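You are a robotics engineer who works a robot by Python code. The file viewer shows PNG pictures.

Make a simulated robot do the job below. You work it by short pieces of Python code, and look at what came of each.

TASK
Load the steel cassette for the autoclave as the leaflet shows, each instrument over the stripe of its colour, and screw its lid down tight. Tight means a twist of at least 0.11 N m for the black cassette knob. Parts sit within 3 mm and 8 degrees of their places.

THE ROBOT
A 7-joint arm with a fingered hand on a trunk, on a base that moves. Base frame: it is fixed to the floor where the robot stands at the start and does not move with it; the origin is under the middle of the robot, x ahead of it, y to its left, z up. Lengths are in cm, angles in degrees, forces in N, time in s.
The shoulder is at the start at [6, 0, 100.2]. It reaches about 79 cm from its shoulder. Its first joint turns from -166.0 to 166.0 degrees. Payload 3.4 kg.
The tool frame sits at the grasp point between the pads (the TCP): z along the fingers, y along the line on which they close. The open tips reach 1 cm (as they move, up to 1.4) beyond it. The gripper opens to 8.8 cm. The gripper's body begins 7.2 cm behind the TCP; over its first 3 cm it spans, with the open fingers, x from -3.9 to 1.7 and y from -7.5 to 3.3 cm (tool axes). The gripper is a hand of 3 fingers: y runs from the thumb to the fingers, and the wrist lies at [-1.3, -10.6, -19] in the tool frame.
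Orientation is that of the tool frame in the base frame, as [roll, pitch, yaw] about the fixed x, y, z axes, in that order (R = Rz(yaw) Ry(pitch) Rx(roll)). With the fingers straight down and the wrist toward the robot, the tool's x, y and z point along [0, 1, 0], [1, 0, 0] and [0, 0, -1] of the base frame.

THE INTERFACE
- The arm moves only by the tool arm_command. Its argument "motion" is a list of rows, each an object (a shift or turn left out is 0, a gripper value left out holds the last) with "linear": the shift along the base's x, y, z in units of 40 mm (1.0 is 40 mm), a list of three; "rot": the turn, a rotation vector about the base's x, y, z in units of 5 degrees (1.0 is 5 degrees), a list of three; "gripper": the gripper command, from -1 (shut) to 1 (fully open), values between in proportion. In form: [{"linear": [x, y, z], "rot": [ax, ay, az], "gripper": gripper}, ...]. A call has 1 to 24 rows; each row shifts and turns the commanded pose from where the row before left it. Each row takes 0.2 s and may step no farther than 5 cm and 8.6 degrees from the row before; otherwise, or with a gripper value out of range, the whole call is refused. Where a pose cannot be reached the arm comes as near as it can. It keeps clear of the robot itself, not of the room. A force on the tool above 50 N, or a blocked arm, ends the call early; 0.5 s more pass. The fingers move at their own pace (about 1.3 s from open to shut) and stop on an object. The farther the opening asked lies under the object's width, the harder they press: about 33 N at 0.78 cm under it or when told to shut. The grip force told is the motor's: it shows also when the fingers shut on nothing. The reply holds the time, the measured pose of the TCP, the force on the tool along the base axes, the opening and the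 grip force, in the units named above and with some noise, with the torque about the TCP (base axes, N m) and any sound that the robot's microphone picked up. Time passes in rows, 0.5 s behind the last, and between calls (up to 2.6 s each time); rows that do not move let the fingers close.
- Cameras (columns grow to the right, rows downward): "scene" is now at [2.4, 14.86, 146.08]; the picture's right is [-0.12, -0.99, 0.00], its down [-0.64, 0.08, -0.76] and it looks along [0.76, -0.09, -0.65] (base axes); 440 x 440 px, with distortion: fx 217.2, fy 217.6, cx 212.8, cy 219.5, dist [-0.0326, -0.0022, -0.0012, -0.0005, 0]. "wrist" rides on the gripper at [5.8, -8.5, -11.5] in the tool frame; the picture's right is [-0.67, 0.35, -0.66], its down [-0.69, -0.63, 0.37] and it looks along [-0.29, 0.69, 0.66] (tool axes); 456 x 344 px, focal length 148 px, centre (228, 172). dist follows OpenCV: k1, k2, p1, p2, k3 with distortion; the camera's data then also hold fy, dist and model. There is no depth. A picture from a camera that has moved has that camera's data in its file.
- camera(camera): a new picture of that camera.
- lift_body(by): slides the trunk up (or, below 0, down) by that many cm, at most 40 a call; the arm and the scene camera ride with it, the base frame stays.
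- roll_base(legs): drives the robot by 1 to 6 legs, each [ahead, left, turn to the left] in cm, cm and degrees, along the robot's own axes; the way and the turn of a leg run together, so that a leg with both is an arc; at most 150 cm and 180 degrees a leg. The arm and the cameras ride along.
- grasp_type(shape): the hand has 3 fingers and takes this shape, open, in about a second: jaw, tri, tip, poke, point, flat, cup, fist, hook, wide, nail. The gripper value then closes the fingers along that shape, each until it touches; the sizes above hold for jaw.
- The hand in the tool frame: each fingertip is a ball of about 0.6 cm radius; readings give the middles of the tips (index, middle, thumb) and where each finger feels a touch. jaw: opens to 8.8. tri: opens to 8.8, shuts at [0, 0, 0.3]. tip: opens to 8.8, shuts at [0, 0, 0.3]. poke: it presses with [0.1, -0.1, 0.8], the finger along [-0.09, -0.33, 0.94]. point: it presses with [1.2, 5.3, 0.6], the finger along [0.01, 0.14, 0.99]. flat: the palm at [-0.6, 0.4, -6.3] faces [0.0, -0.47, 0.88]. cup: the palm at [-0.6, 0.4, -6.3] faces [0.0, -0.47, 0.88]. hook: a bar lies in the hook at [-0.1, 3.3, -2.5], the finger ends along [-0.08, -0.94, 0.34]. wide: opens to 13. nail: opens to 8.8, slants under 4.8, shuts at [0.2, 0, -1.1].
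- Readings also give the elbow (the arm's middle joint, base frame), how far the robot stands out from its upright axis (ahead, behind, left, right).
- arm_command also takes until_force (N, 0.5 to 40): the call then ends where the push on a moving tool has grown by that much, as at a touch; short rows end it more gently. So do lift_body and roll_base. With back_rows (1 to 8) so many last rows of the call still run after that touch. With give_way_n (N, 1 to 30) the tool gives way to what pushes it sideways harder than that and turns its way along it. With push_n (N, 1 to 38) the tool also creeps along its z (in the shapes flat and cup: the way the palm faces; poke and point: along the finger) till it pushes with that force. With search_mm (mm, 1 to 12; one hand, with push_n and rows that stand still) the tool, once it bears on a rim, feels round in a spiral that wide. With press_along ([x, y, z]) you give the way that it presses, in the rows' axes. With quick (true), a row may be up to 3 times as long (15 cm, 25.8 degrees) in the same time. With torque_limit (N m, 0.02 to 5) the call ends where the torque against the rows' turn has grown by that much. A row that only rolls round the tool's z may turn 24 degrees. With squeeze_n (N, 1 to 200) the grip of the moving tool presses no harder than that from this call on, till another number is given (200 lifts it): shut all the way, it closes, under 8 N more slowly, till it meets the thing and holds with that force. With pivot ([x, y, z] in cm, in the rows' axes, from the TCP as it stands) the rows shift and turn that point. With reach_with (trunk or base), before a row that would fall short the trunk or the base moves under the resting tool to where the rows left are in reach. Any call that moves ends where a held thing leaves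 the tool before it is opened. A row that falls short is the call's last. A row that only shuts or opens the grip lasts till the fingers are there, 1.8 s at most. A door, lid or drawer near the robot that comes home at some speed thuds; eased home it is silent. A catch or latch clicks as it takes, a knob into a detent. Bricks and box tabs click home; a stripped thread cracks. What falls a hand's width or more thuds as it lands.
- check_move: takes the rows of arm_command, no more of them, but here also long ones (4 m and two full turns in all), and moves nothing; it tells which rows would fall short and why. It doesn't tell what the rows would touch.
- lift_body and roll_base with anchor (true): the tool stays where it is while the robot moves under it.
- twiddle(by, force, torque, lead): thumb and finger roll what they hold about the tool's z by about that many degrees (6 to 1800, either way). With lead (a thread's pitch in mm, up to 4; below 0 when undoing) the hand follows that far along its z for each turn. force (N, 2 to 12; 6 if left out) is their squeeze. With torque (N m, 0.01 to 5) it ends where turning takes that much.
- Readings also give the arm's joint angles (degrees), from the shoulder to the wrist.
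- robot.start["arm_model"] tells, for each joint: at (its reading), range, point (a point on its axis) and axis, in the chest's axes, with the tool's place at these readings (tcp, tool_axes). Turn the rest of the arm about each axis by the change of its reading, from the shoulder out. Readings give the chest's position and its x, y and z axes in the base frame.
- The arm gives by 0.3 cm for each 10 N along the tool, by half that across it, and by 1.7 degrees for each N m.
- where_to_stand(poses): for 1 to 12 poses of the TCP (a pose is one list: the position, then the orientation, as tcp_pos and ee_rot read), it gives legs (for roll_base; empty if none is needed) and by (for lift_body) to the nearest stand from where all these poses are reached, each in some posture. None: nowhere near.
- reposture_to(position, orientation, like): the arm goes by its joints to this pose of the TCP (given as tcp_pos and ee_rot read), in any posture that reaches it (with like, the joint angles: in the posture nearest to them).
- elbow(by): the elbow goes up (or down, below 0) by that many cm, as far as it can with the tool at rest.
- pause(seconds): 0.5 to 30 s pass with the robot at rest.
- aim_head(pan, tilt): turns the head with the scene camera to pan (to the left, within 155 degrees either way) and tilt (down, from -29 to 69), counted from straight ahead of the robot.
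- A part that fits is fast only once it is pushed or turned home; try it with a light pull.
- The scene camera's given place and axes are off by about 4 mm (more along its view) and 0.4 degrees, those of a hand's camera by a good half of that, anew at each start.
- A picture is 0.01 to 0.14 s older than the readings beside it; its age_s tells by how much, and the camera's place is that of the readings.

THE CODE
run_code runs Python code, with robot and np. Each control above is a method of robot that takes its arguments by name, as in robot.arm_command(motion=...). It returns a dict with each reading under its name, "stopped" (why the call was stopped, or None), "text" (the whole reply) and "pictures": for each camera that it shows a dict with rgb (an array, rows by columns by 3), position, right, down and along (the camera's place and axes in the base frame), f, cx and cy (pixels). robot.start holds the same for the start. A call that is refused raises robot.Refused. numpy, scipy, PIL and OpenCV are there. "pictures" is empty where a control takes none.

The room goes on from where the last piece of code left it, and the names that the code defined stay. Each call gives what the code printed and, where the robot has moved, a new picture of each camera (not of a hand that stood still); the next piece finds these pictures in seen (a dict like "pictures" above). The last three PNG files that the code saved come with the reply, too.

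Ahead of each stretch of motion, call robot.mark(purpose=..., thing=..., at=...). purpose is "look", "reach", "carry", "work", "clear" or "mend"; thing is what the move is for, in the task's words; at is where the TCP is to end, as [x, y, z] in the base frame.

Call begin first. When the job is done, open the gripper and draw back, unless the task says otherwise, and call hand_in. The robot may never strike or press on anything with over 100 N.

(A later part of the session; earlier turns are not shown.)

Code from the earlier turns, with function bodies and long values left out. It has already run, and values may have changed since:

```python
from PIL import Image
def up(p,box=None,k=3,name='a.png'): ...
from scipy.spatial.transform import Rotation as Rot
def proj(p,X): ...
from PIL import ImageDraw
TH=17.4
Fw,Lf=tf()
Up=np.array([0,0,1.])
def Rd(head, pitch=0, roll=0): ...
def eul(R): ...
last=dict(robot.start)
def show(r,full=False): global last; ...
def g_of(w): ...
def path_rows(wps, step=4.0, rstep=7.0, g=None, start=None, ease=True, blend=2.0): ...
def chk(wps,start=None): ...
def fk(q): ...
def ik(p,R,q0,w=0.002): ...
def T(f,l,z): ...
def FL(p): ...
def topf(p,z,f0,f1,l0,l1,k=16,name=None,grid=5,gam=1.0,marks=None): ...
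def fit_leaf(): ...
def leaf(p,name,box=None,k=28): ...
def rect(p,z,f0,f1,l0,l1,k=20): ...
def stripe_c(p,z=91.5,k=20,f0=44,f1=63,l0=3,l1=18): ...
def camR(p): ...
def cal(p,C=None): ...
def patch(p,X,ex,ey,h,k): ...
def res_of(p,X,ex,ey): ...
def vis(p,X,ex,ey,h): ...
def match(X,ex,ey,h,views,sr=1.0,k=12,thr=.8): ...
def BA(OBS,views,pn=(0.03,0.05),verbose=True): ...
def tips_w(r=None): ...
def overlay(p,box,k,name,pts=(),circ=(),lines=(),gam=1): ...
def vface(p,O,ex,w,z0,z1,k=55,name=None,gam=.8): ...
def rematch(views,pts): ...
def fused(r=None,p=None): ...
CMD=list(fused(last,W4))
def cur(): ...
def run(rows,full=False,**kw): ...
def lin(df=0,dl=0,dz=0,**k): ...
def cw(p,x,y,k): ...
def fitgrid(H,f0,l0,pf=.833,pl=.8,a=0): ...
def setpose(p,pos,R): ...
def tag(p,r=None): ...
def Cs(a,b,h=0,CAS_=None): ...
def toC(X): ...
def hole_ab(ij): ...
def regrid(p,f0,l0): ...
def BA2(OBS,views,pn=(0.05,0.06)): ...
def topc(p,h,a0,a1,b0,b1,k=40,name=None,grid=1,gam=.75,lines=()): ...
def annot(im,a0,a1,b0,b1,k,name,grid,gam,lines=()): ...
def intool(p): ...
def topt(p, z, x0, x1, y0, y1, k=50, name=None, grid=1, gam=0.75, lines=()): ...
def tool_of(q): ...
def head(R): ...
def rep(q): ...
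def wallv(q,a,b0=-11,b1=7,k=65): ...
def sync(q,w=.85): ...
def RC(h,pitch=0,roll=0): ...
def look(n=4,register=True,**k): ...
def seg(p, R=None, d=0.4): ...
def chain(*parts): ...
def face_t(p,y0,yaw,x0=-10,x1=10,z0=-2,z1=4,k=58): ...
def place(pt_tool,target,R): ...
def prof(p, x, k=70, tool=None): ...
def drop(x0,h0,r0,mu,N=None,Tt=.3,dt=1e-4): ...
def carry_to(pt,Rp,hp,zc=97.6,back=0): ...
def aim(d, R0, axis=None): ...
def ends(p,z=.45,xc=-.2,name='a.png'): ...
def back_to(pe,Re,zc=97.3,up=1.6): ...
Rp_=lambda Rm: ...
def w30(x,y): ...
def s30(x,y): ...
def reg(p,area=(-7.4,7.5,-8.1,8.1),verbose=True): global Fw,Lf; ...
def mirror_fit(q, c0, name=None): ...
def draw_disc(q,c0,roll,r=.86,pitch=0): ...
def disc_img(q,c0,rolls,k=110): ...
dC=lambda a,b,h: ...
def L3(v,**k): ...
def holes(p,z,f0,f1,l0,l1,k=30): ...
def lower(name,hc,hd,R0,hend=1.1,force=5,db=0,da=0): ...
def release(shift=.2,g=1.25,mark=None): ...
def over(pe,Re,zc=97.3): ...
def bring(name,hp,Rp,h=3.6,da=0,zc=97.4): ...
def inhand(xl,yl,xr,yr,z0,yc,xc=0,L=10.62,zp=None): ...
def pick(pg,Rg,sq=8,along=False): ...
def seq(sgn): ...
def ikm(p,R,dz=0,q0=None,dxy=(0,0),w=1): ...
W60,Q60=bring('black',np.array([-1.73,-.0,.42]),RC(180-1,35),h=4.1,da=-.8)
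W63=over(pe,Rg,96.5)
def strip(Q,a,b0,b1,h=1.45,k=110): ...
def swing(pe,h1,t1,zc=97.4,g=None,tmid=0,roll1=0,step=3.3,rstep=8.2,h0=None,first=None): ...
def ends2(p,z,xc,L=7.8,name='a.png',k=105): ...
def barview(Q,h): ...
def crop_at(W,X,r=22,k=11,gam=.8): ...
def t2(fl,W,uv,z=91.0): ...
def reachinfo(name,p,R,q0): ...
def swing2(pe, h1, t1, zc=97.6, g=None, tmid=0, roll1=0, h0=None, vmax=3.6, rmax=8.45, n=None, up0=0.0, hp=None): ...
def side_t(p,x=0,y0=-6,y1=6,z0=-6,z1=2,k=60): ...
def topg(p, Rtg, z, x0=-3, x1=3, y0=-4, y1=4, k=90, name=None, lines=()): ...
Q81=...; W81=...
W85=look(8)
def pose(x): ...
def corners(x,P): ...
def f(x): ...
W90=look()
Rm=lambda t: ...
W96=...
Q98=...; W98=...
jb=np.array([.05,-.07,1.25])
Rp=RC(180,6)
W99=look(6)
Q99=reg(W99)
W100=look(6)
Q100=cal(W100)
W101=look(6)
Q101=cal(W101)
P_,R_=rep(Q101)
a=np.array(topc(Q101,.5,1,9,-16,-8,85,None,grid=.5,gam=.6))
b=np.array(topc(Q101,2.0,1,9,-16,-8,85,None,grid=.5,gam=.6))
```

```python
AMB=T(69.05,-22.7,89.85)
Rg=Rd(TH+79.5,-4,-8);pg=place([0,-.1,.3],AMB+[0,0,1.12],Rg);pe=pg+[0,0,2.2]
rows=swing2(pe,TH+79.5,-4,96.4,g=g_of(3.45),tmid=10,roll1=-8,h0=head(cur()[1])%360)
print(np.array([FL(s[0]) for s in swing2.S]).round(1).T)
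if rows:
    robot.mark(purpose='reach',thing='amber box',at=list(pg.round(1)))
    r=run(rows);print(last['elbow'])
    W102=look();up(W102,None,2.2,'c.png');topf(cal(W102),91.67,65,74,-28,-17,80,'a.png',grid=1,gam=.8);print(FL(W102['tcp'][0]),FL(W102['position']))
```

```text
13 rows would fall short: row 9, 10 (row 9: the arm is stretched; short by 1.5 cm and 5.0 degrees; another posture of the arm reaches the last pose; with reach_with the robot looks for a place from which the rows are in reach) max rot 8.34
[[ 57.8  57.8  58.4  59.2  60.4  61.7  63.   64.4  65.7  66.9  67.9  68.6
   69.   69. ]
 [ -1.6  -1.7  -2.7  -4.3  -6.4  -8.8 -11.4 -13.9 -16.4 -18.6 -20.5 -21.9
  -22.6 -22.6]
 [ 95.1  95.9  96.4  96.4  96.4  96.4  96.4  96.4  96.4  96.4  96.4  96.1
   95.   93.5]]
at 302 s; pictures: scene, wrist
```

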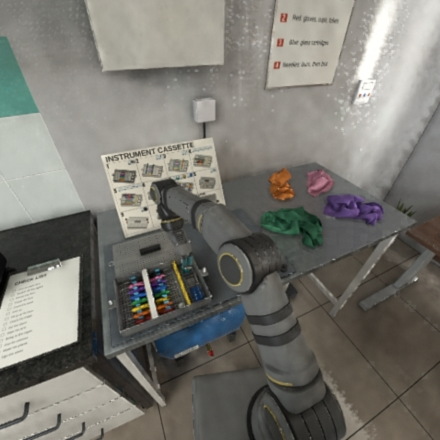

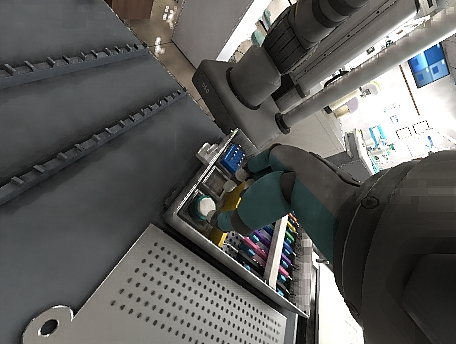

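```python
Rg=Rd(TH+79.5,-4,-11);pg=place([0,-.1,.3],AMB+[0,0,1.12],Rg);pe=pg+[0,0,2.2]
rows=swing2(pe,TH+79.5,-4,96.4,g=g_of(3.45),tmid=20,roll1=-11,h0=head(cur()[1])%360)
if rows:
    robot.mark(purpose='reach',thing='amber box',at=list(pg.round(1)))
    r=run(rows);print(last['elbow'])
    W102=look();up(W102,None,2.2,'c.png');topf(cal(W102),91.67,65,74,-28,-17,80,'a.png',grid=1,gam=.8);print(FL(W102['tcp'][0]),FL(W102['position']))
```

```text
14 rows would fall short: row 11 (row 11: the arm is stretched; short by 0.7 cm and 3.0 degrees; another posture of the arm reaches the last pose; with reach_with the robot looks for a place from which the rows are in reach) max rot 8.13
at 302 s; pictures: scene, wrist
```

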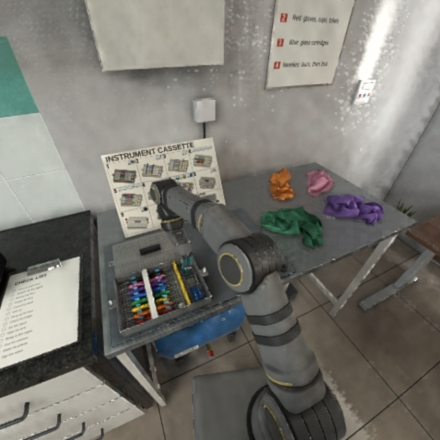

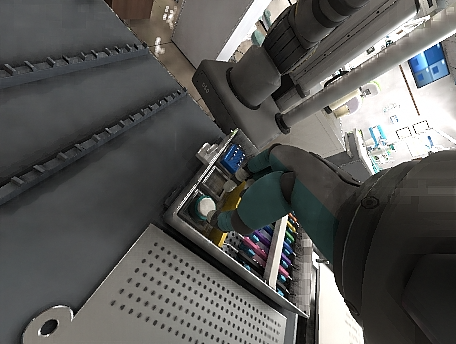

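```python
wps=[(T(57.8,-1.9,96.0),Rd(TH+172,9,-1)),(T(58.8,-5,96.5),Rd(TH+148,14,-6)),(T(61,-11,96.5),Rd(TH+118,12,-10)),(T(64.5,-17.5,96.2),Rd(TH+94,4,-12)),(T(68.2,-21.9,95.2),Rd(TH+81,-3,-12)),(pe,Rg)]
rows=path_rows(wps,step=3.4,rstep=8.2,g=g_of(3.45));t=robot.check_move(motion=rows+[L3(pg-pe)])['text'];print(len(rows),t)
if t.startswith('every'):
    robot.mark(purpose='reach',thing='amber box',at=list(pg.round(1)))
    r=run(rows);print(last['elbow'])
    W102=look();up(W102,None,2.2,'c.png');topf(cal(W102),91.67,65,74,-28,-17,80,'a.png',grid=1,gam=.8);print(FL(W102['tcp'][0]),FL(W102['position']))
```

```text
14 every row is in reach
fingertips at the last pose, as now bent (base frame): [[72.4, 1.2, 91.1], [72.7, -1.5, 95.4], [72.9, -3.0, 90.9]]
t 305.4 stop None p [72.37, -0.91, 93.54] r [176.3, 10.8, -173.7] F [-0.5, -0.1, -0.2] T [0.02, 0.01, -0.02] w 3.43 gf 0.1 
   tips [[-0.08, 2.3, 0.32], [-0.75, -0.29, -4.04], [-0.03, -2.34, 0.27]] q [13.9, 57.9, 9.6, 38.0, 33.7, 87.3, -111.5] {"joints allow a turn about the tool's z of": [210.0, 0.0]}
   FL [ 68.88 -22.62  93.52] err [-0.13 -0.    0.05] [-0.33  0.27  0.14]
[40.84, -8.22, 111.15]
[ 68.95241069 -22.54330697  93.52750254] [ 59.36667731 -30.17377054 103.11293635]
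at 305 s; pictures: scene, wrist, c.png, a.png
```

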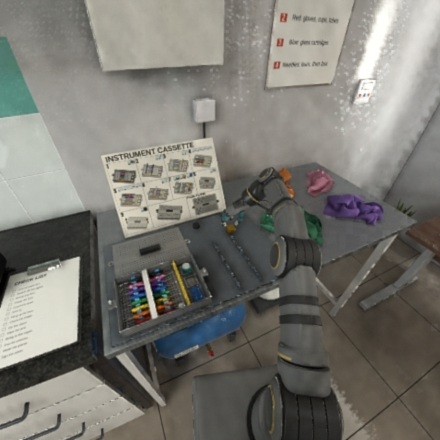

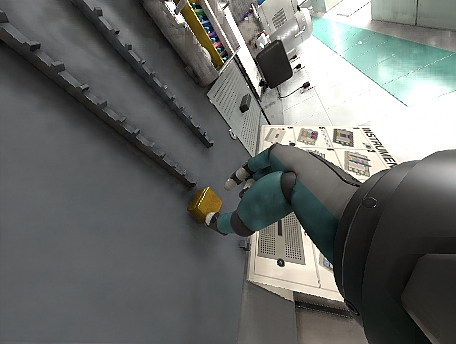

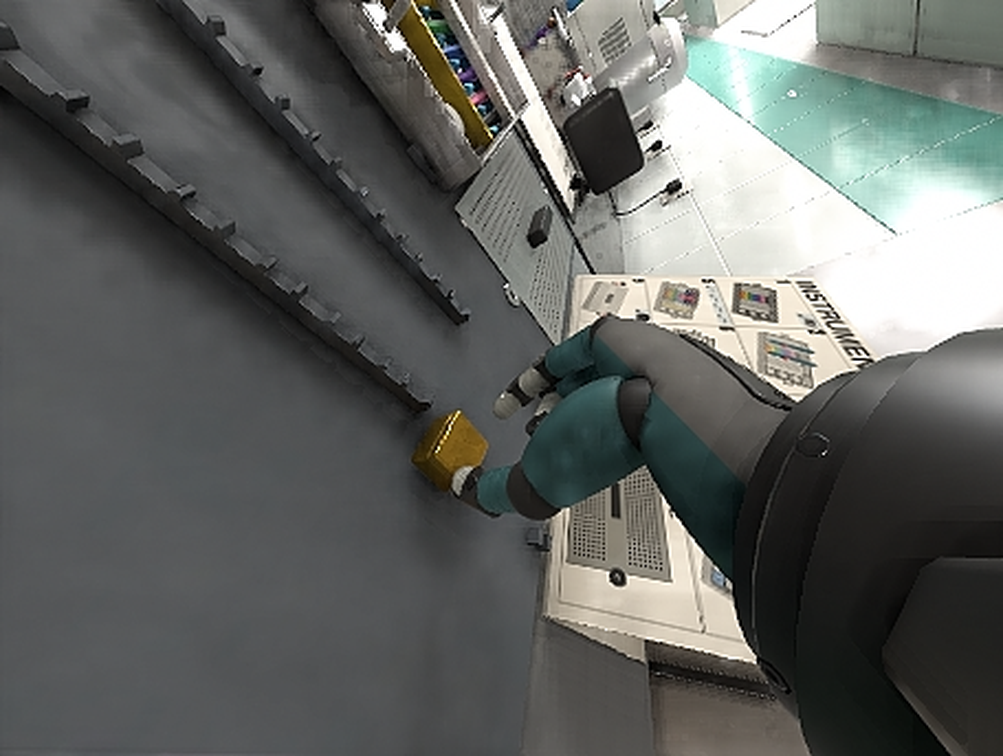

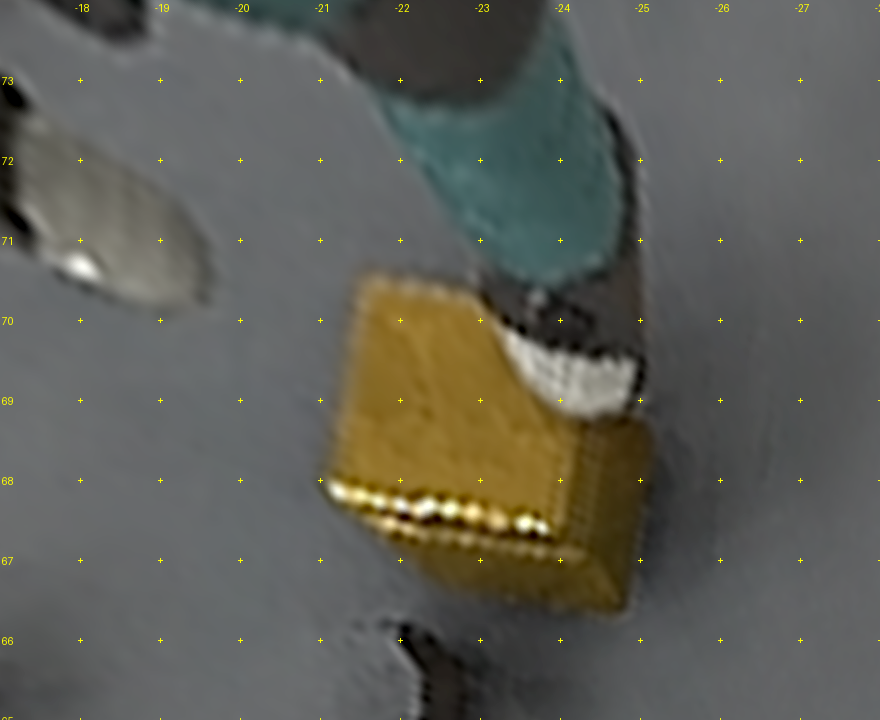

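```python
CMD[0]=CMD[0]+.6*(W102['tcp'][0]-CMD[0])
pg=place([0,-.03,.3],T(68.98,-22.75,90.92),Rg)
W103=pick(pg,Rg,sq=7)
if W103 is None:W103=look()
Rtg=(Rot.from_euler('x',-4,degrees=True)*Rot.from_euler('y',-11,degrees=True)).inv()
topg(W103,Rtg,-.45,name='a.png');up(W103,(160,140,290,260),7,'c.png');print([FL(q).round(2) for q in tips_w()])
```

```text
t 307.1 stop None p [72.69, -1.31, 91.08] r [176.3, 10.8, -173.6] F [0.9, 1.1, 1.0] T [-0.02, 0.04, -0.03] w 3.43 gf 0.2 
   tips [[-0.08, 2.3, 0.32], [-0.75, -0.29, -4.04], [-0.03, -2.34, 0.27]] q [14.4, 58.9, 9.8, 40.5, 33.6, 84.7, -113.9] {"joints allow a turn about the tool's z of": [210.0, 0.0]}
   FL [ 69.   -22.98  91.14] err [ 0.07 -0.25 -0.07] [-0.32  0.22  0.21]
depth err [-0.13 -0.08  0.09]
t 309.1 stop None p [72.7, -1.04, 91.18] r [176.4, 10.9, -173.6] F [-0.5, -0.9, 0.9] T [-0.01, 0.01, 0.0] w 2.71 gf 7.3 
   tips [[0.04, 1.92, 0.27], [-0.72, -0.21, -4.97], [0.0, -1.95, 0.19]] q [14.3, 58.9, 9.8, 40.5, 33.5, 84.6, -113.8] {'mean force': [-0.14, -0.16, 0.32], 'touch': [[-0.07, 1.46, 0.31], None, [0.02, -1.46, 0.33]], "joints allow a turn about the tool's z of": [210.0, 0.0]}
   FL [ 69.05 -22.83  91.18] err [ 0.11 -0.04 -0.01] [-0.43  0.2   0.19]
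tcp [ 69.13 -22.72  91.19] aim [ 68.93 -22.73  91.22]
[array([ 69.42, -20.83,  91.03]), array([ 68.74, -23.2 ,  96.17]), array([ 68.75, -24.64,  90.87])]
at 309 s; pictures: scene, wrist, a.png, c.png
```

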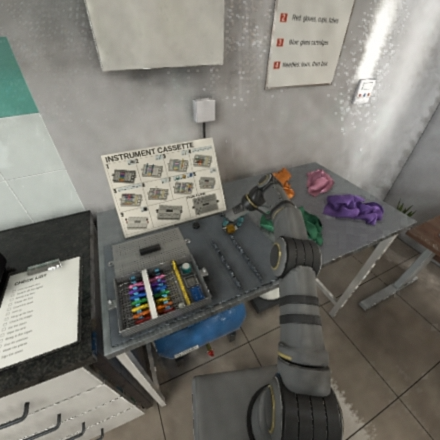

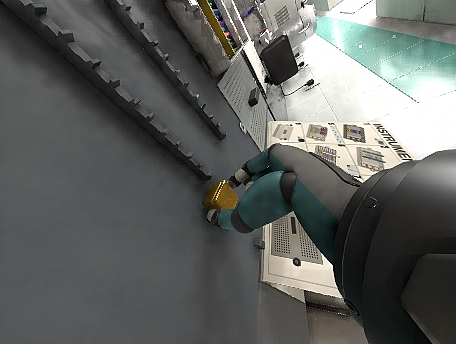

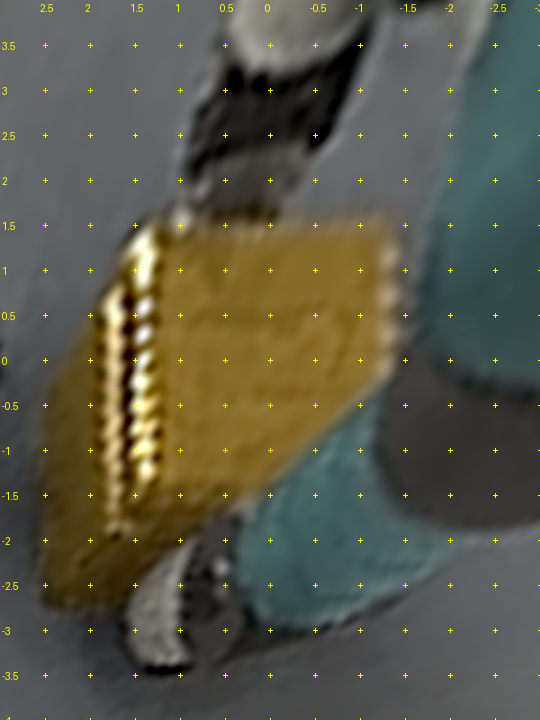

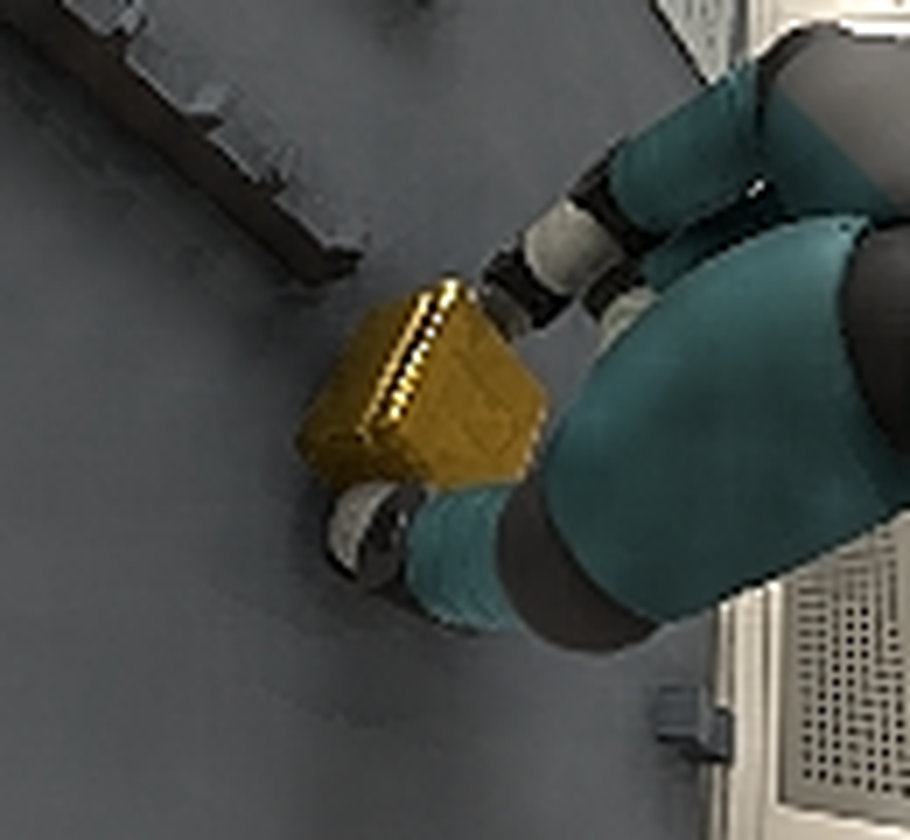

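```python
pe=Cs(.3,-12.29,4.6);Rp=RC(0,-5,-11)
p0,R0=cur();f0,l0,z0=FL(p0);f2,l2,z2=FL(pe)
wps=[(T(f0-.3,l0+.2,93.6),Rd(TH+74,-4,-11)),(T(66.5,-19.5,96),Rd(TH+58,-2,-11)),(T(61,-11,97.2),Rd(TH+32,-2,-11)),(T(55.2,-3.4,97.2),Rd(TH+6,-4,-11)),(T(f2+.1,l2-.1,96.2),Rp),(pe,Rp)]
rows=[lin(dz=.5)]+path_rows(wps,step=2.8,rstep=7.5,start=(p0+[0,0,.5],R0))
t=robot.check_move(motion=rows+[lin(dz=-3)])['text'];print(len(rows),t)
if t.startswith('every'):
    robot.mark(purpose='carry',thing='amber box',at=list(Cs(.35,-12.29,1.6).round(1)))
    r=run(rows);print(last['elbow'])
    W104=look();Q104=reg(W104);rep(Q104)
    Image.fromarray(np.hstack([np.array(topg(W103,Rtg,-.45)),np.array(topg(W104,Rtg,-.45))])).save('a.png');topc(Q104,.5,-8,9,-17,-8,60,'b.png');up(W104,None,2.2,'c.png')
```

```text
14 every row is in reach
fingertips at the last pose, as now bent (base frame): [[53.4, 15.1, 91.5], [50.9, 14.7, 96.5], [49.8, 14.0, 91.2]]
t 313.0 stop None p [51.66, 14.68, 94.49] r [175.3, 10.7, 105.8] F [0.0, 0.3, 0.4] T [0.02, 0.03, 0.02] w 2.66 gf 7.4 
   tips [[0.04, 1.92, 0.27], [-0.72, -0.21, -4.97], [0.0, -1.86, 0.37]] q [14.9, -13.6, 47.6, 131.9, -29.2, 22.2, 39.1] {'touch': [[0.0, 1.55, 0.28], None, [-0.01, -1.47, 0.28]], "joints allow a turn about the tool's z of": [180.0, -10.0]}
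   FL [53.68 -1.46 94.52] err [ 0.12  0.07 -0.14] [ 0.28  0.36 -0.22]
[14.59, 0.5, 126.13]
reg n 52 shift C [-0.02 -0.03 -0.01] rot [-0.06 -0.   -0.02] res 0.1
tool in C [  0.39 -12.3    4.45] head -0.22 tilt [  4.46 -10.75] | cmd [  0.33 -12.27   4.57] 0.0
at 313 s; pictures: scene, wrist, a.png, b.png, c.png
```

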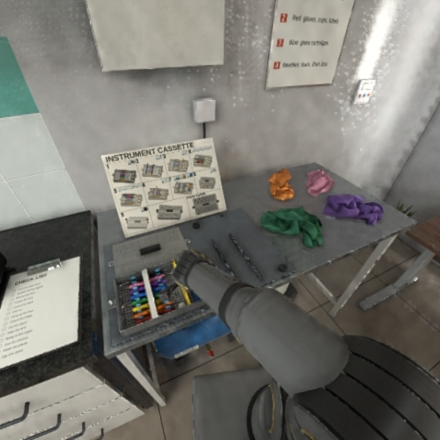

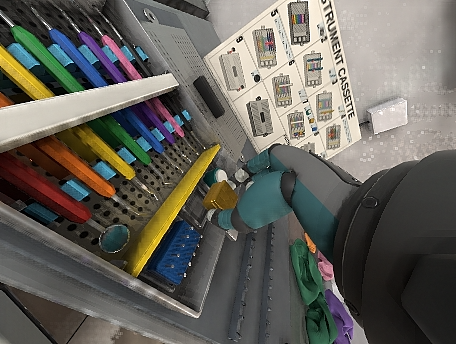

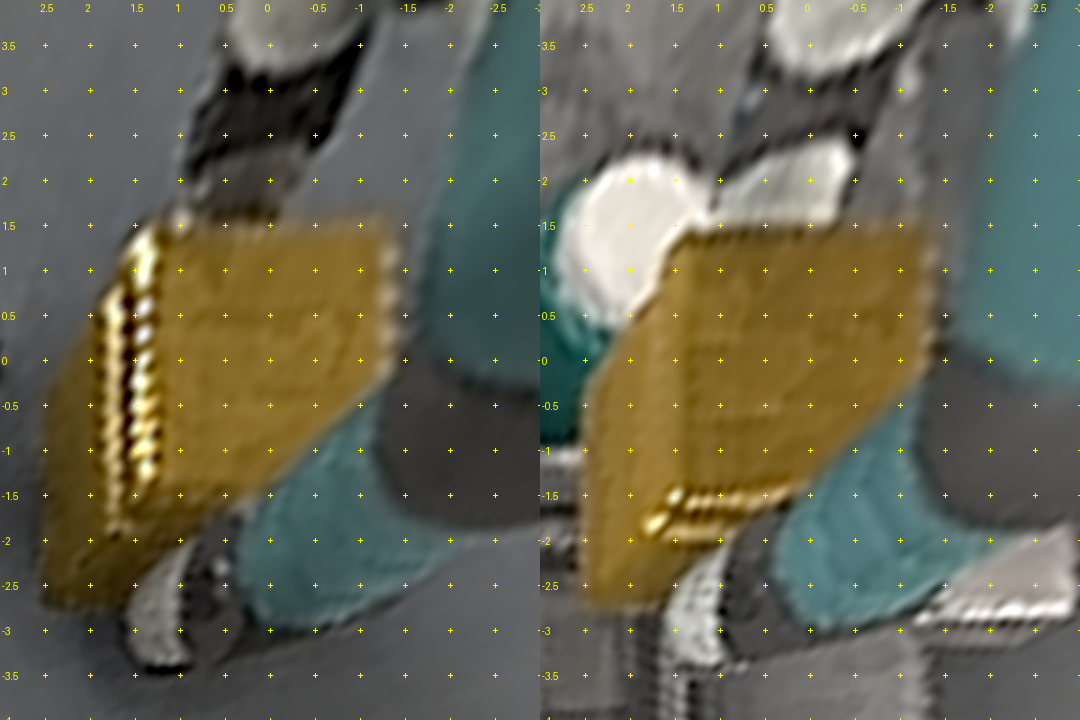

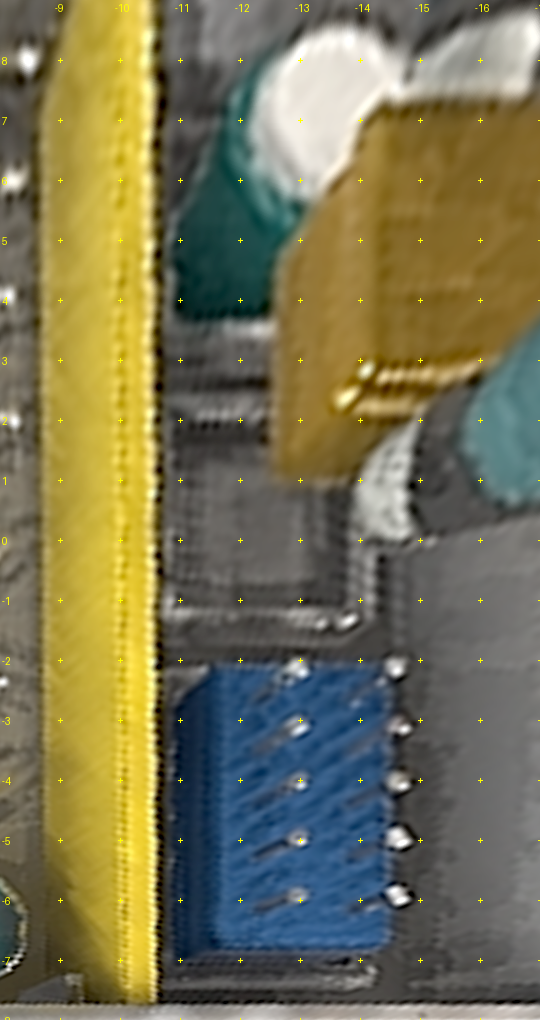

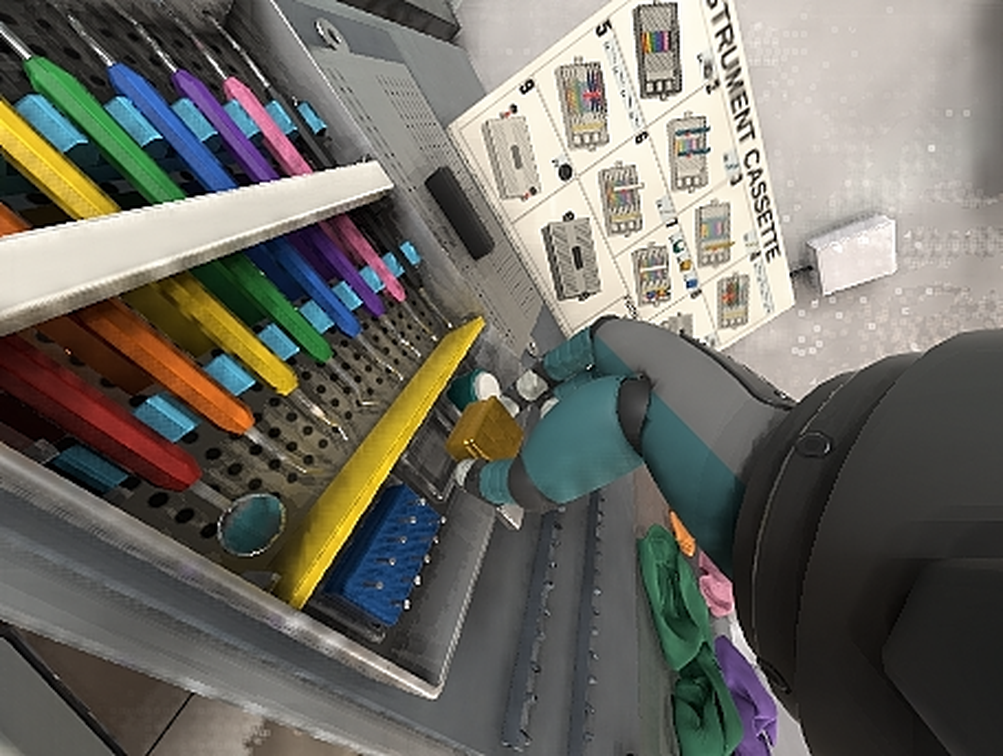

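```python
sync(Q104,.7)
ab=Rtg.apply([.07,.02,1.35]);Rp=RC(1.2,-5.5,-11)
r=run(chain((place(ab,Cs(.34,-12.3,2.0),Rp),Rp,.4),(place(ab,Cs(.34,-12.3,1.0),Rp),None,.3),(place(ab,Cs(.34,-12.3,-.15),Rp),None,.17)),until_force=3)
W105=look();Q105=reg(W105);P_,R_=rep(Q105)
print([toC(P_+R_.apply(Rtg.apply(q))).round(2) for q in([1.42,1.52,1.35],[-1.35,1.55,1.35],[1.49,-1.48,1.35],[-1.28,-1.45,1.35])])
topc(Q105,.5,-4,8,-17,-8,85,'b.png',grid=.5);up(W105,(160,140,290,260),7,'c.png')
```

```text
t 315.9 stop stopped in row 12: the force on the tool changed by as much as was asked; the commanded pose now lies on the row's line, as far along as the tool got p [51.53, 14.48, 91.95] r [174.3, 11.4, 107.2] F [-0.2, 0.2, 0.4] T [0.04, 0.02, 0.02] w 2.57 gf 7.0 
   tips [[0.04, 1.92, 0.27], [-0.72, -0.21, -4.97], [0.0, -1.86, 0.37]] q [21.6, -11.9, 54.9, 135.4, -41.8, 16.8, 51.1] {'touch': [[0.0, 1.59, 0.3], None, [0.0, -1.48, 0.31]], "joints allow a turn about the tool's z of": [190.0, 0.0], 'stopped in row 12': "the force on the tool changed by as much as was asked; the commanded pose now lies on the row's line, as far along as the tool got"}
   FL [53.54 -1.59 92.02] err [-0.01  0.02  0.76] [-0.39 -0.08  0.17]
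reg n 41 shift C [-0.03 -0.06  0.  ] rot [-0.09  0.06  0.05] res 0.08
tool in C [  0.31 -12.42   1.96] head 1.34 tilt [  5.77 -11.19] | cmd [  0.28 -12.35   1.96] 1.2
[array([  1.84, -10.98,   0.65]), array([  1.93, -13.74,   0.67]), array([ -1.16, -10.97,   0.56]), array([ -1.07, -13.74,   0.58])]
at 316 s; pictures: scene, wrist, b.png, c.png
```

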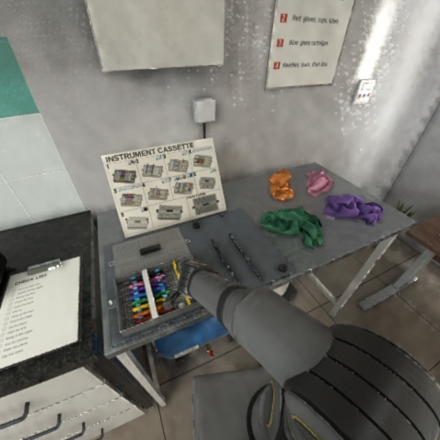

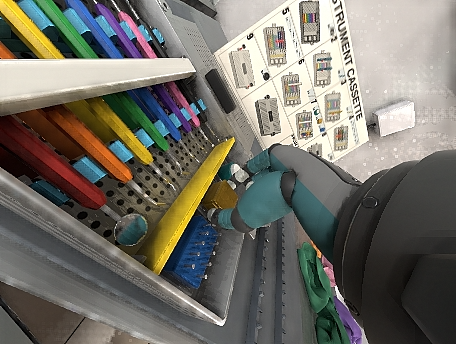

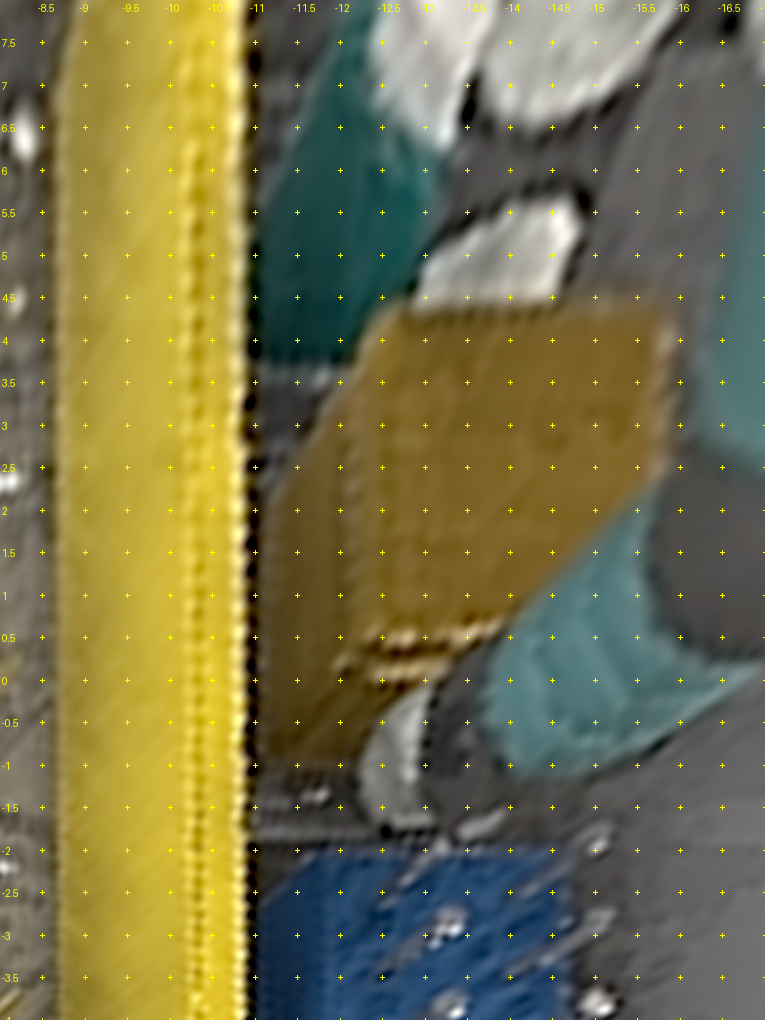

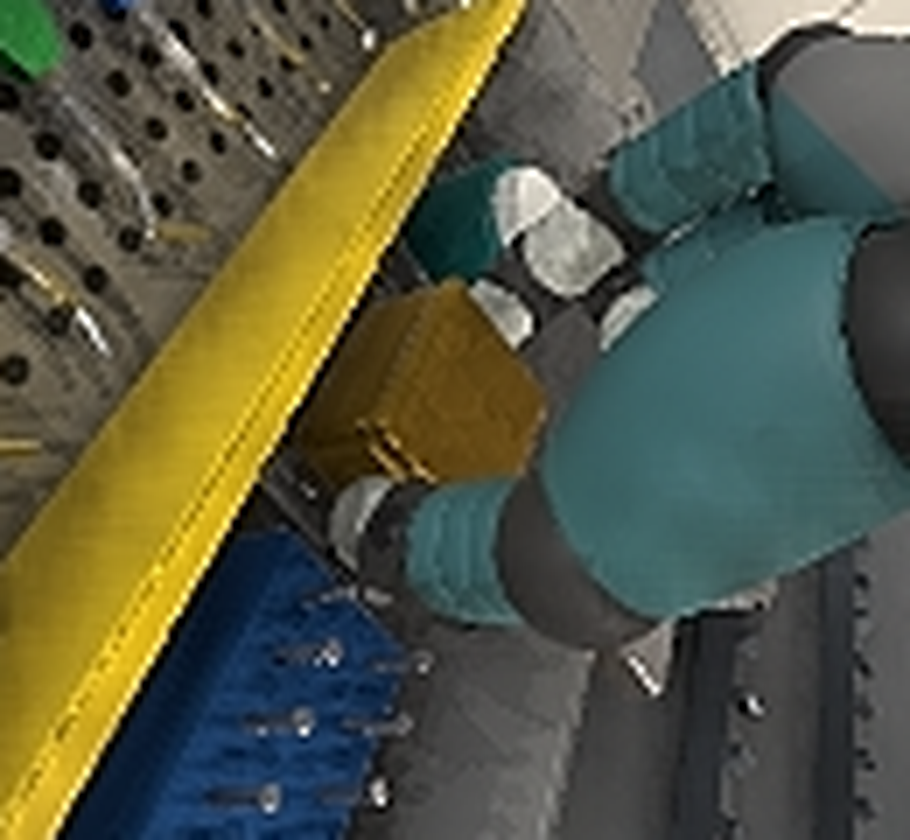

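```python
sync(Q105,.6)
robot.mark(purpose='clear',thing='amber box',at=list((cur()[0]+[0,0,3]).round(1)))
r=run([L3(dC(-.03,.06,0)),L3(dC(-.02,0,0),gripper=g_of(3.15)),L3(dC(-.04,0,.03)),L3(dC(-.05,0,.2)),L3(dC(0,0,.7)),L3(dC(0,0,1.2)),L3(dC(0,0,1.2))])
W106=look(6);Q106=reg(W106);rep(Q106);sync(Q106,.5)
a=np.array(topc(Q106,.5,-8,9,-17,-8,62,None,grid=.5));b=np.array(topc(Q106,1.85,-8,9,-17,-8,62,None,grid=.5));Image.fromarray(np.hstack([a,b])).save('b.png');up(W106,(130,140,290,300),6,'c.png')
```

```text
t 318.3 stop None p [51.42, 14.4, 95.35] r [174.3, 11.3, 107.2] F [-0.4, 0.0, -0.3] T [-0.03, 0.04, 0.02] w 3.19 gf 0.1 
   tips [[0.1, 2.15, 0.27], [-0.7, -0.3, -4.15], [-0.03, -2.3, 0.16]] q [9.2, -15.1, 41.6, 132.8, -28.3, 21.8, 36.3] {"joints allow a turn about the tool's z of": [180.0, -10.0]}
   FL [53.39 -1.63 95.36] err [-0.03 -0.06  0.02] [-0.09 -0.01  0.07]
reg n 55 shift C [-0.02  0.    0.  ] rot [ 0.01 -0.01  0.01] res 0.11
tool in C [  0.14 -12.43   5.27] head 1.38 tilt [  5.75 -11.12] | cmd [  0.15 -12.35   5.29] 1.29
at 318 s; pictures: scene, wrist, b.png, c.png
```

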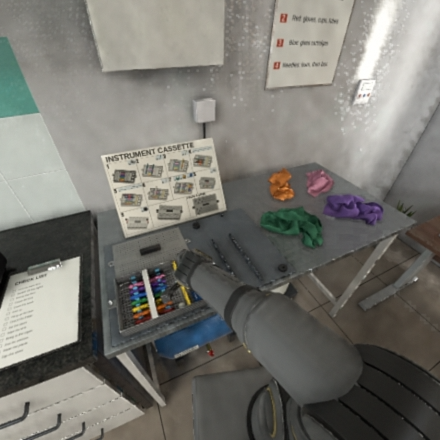

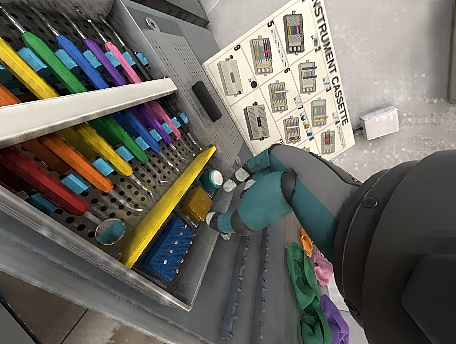

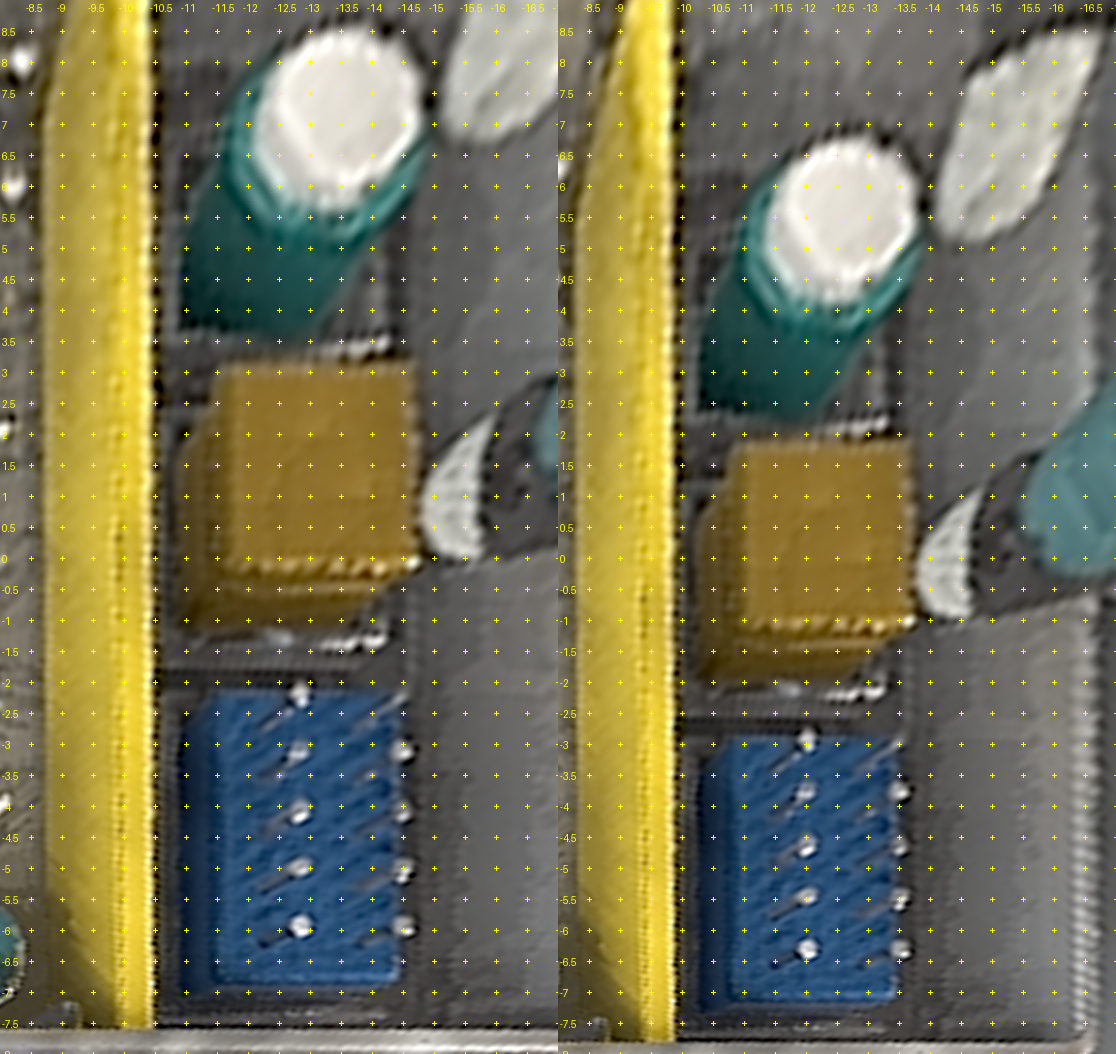

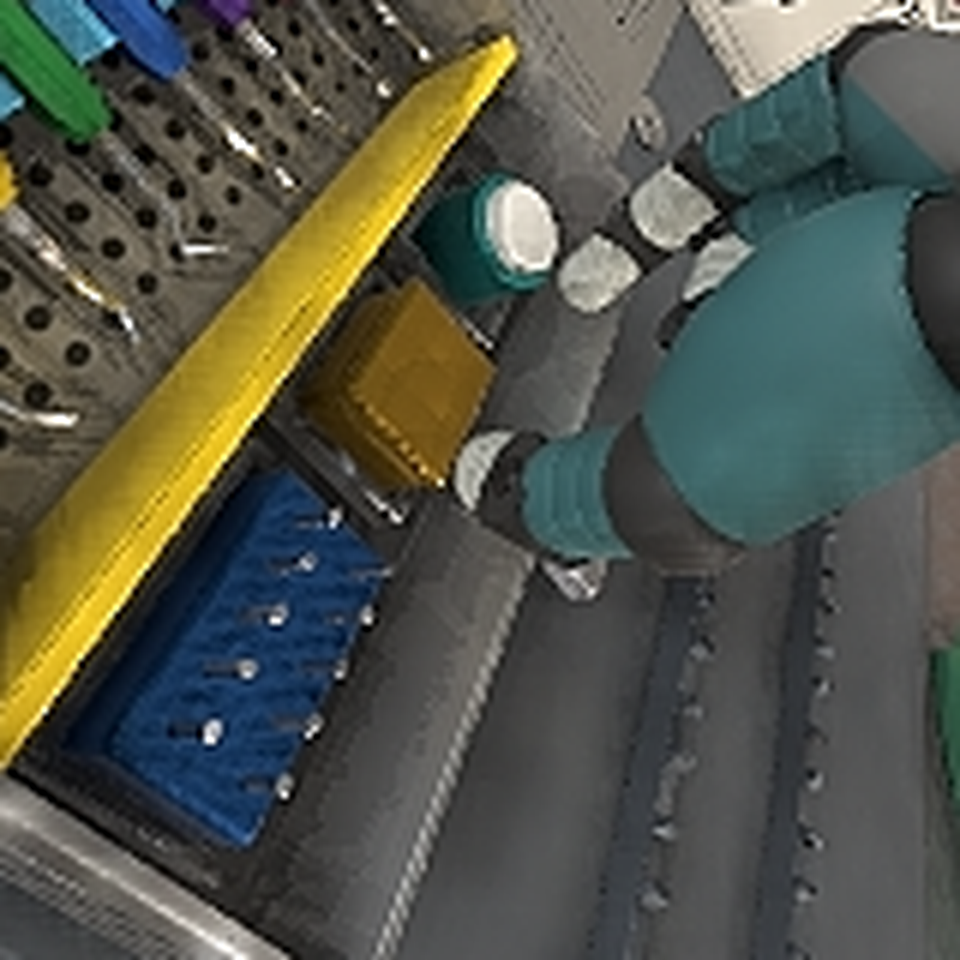

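```python
def ring(C,r,ax=Up,n=48):
    ax=np.array(ax,float);e1=np.cross(ax,Lf);e1/=np.linalg.norm(e1);e2=np.cross(ax,e1);t=np.linspace(0,2*np.pi,n)
    return C+r*(np.outer(np.cos(t),e1)+np.outer(np.sin(t),e2))
def ov(Q,X,lines,r=20,k=12,gam=.7):
    u,v=proj(Q,X)[0];u0,v0=int(round(u))-r,int(round(v))-r
    im=Image.fromarray((255*(Q['rgb']/255.)**gam).astype(np.uint8)).crop((u0,v0,u0+2*r,v0+2*r)).resize((2*r*k,2*r*k),Image.BICUBIC);d=ImageDraw.Draw(im)
    for L in lines:d.line([tuple(q) for q in (proj(Q,np.array(L))+.5-[u0,v0])*k],fill=(255,0,0))
    return np.array(im)
def jar(B,H=2.05):return [ring(B,1.38),ring(B+[0,0,H-.3],1.38),ring(B+[0,0,H],1.08)]
B0=T(68.68,-18.11,89.85);B1=Cs(5.03,-12.3,0)
top=np.hstack([ov(cal(W),B0+[0,0,1],jar(B0)) for W in(W63,W96,W90)])
nest=[Cs(np.array([3.5,6.5,6.5,3.5,3.5]),np.array([-10.8,-10.8,-13.8,-13.8,-10.8]),.5)]
q101=dict(Q101);q101['position']=Q101['position']+dC(.07,-.08,0)
bot=np.hstack([ov(Q,B1+[0,0,1],jar(B1)+nest) for Q in(q101,Q104,Q106)])
Image.fromarray(np.vstack([top,bot])).save('a.png')
```

```text
at 318 s; pictures: a.png
```

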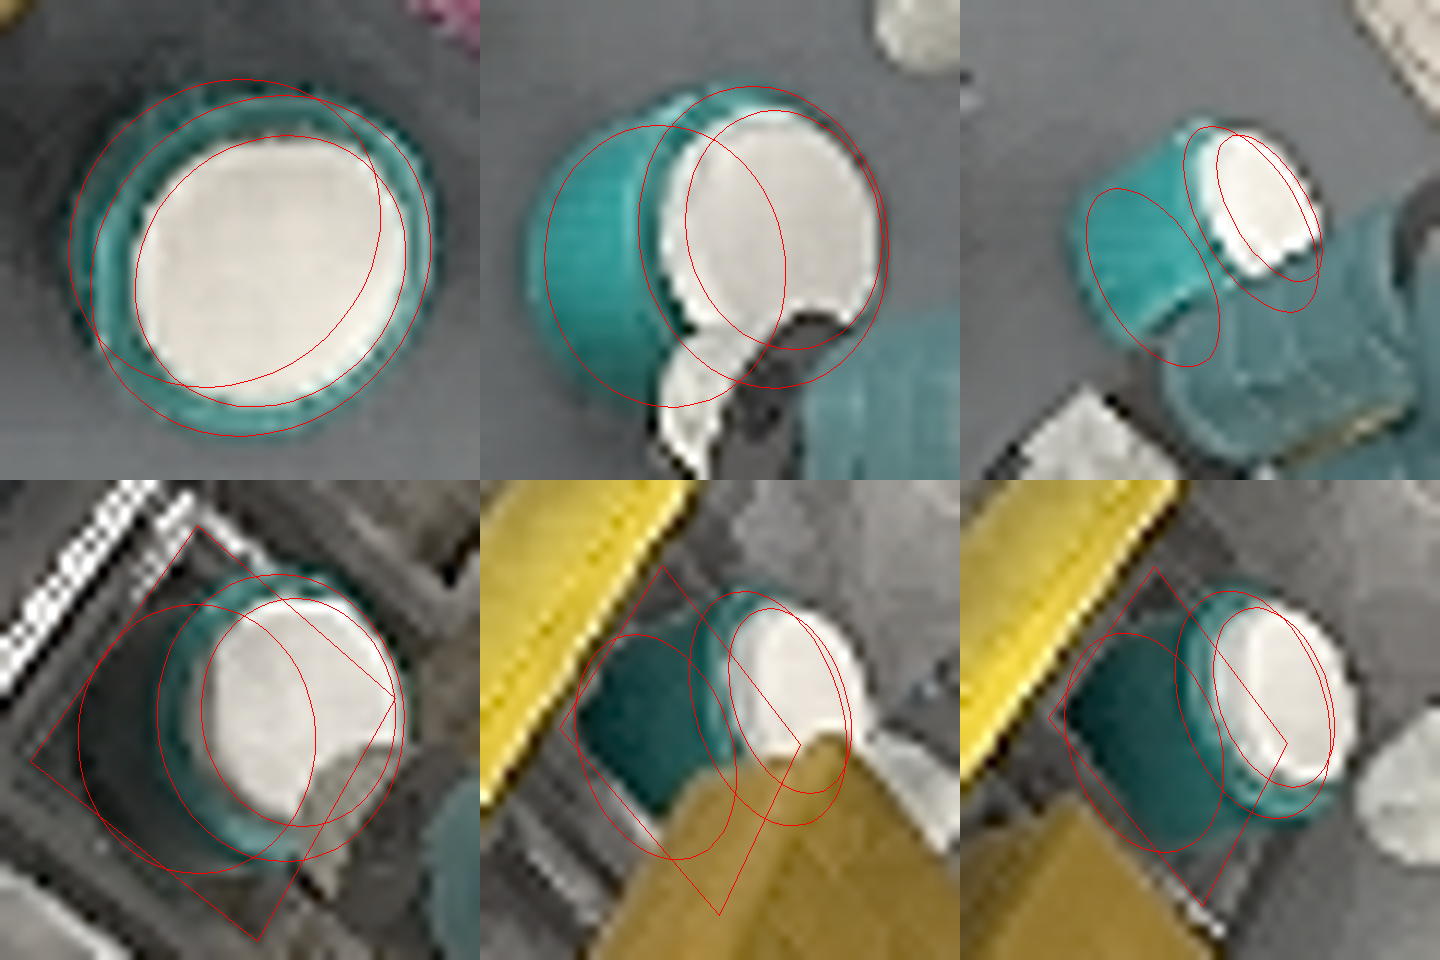

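```python
a=np.array(topc(Q60,0,8,27,-19,13,30,None,grid=2,gam=1));b=np.array(topc(Q81,0,8,27,-19,13,30,None,grid=2,gam=1))
Image.fromarray(np.vstack([a,b])).save('a.png');print(toC(Q60['position']),toC(Q81['position']))
Image.fromarray(np.hstack([crop_at(W60,Cs(17.5,-3.5,1),50,7),crop_at(W81,Cs(17.5,-3.5,1),50,7)])).save('b.png')
Image.fromarray(np.hstack([crop_at(W85,Cs(0,-16.3,4),65,5),crop_at(W98,Cs(17.5,-16.5,0),35,9)[:650,:630].repeat(1,0) if False else np.array(Image.fromarray(crop_at(W98,Cs(17.5,-16.5,0),35,9)).resize((650,650)))])).save('c.png')
```

```text
[ 5.94929811 -7.75776392 18.76488664] [  0.63444522 -12.98261892  21.47805181]
at 318 s; pictures: a.png, b.png, c.png
```

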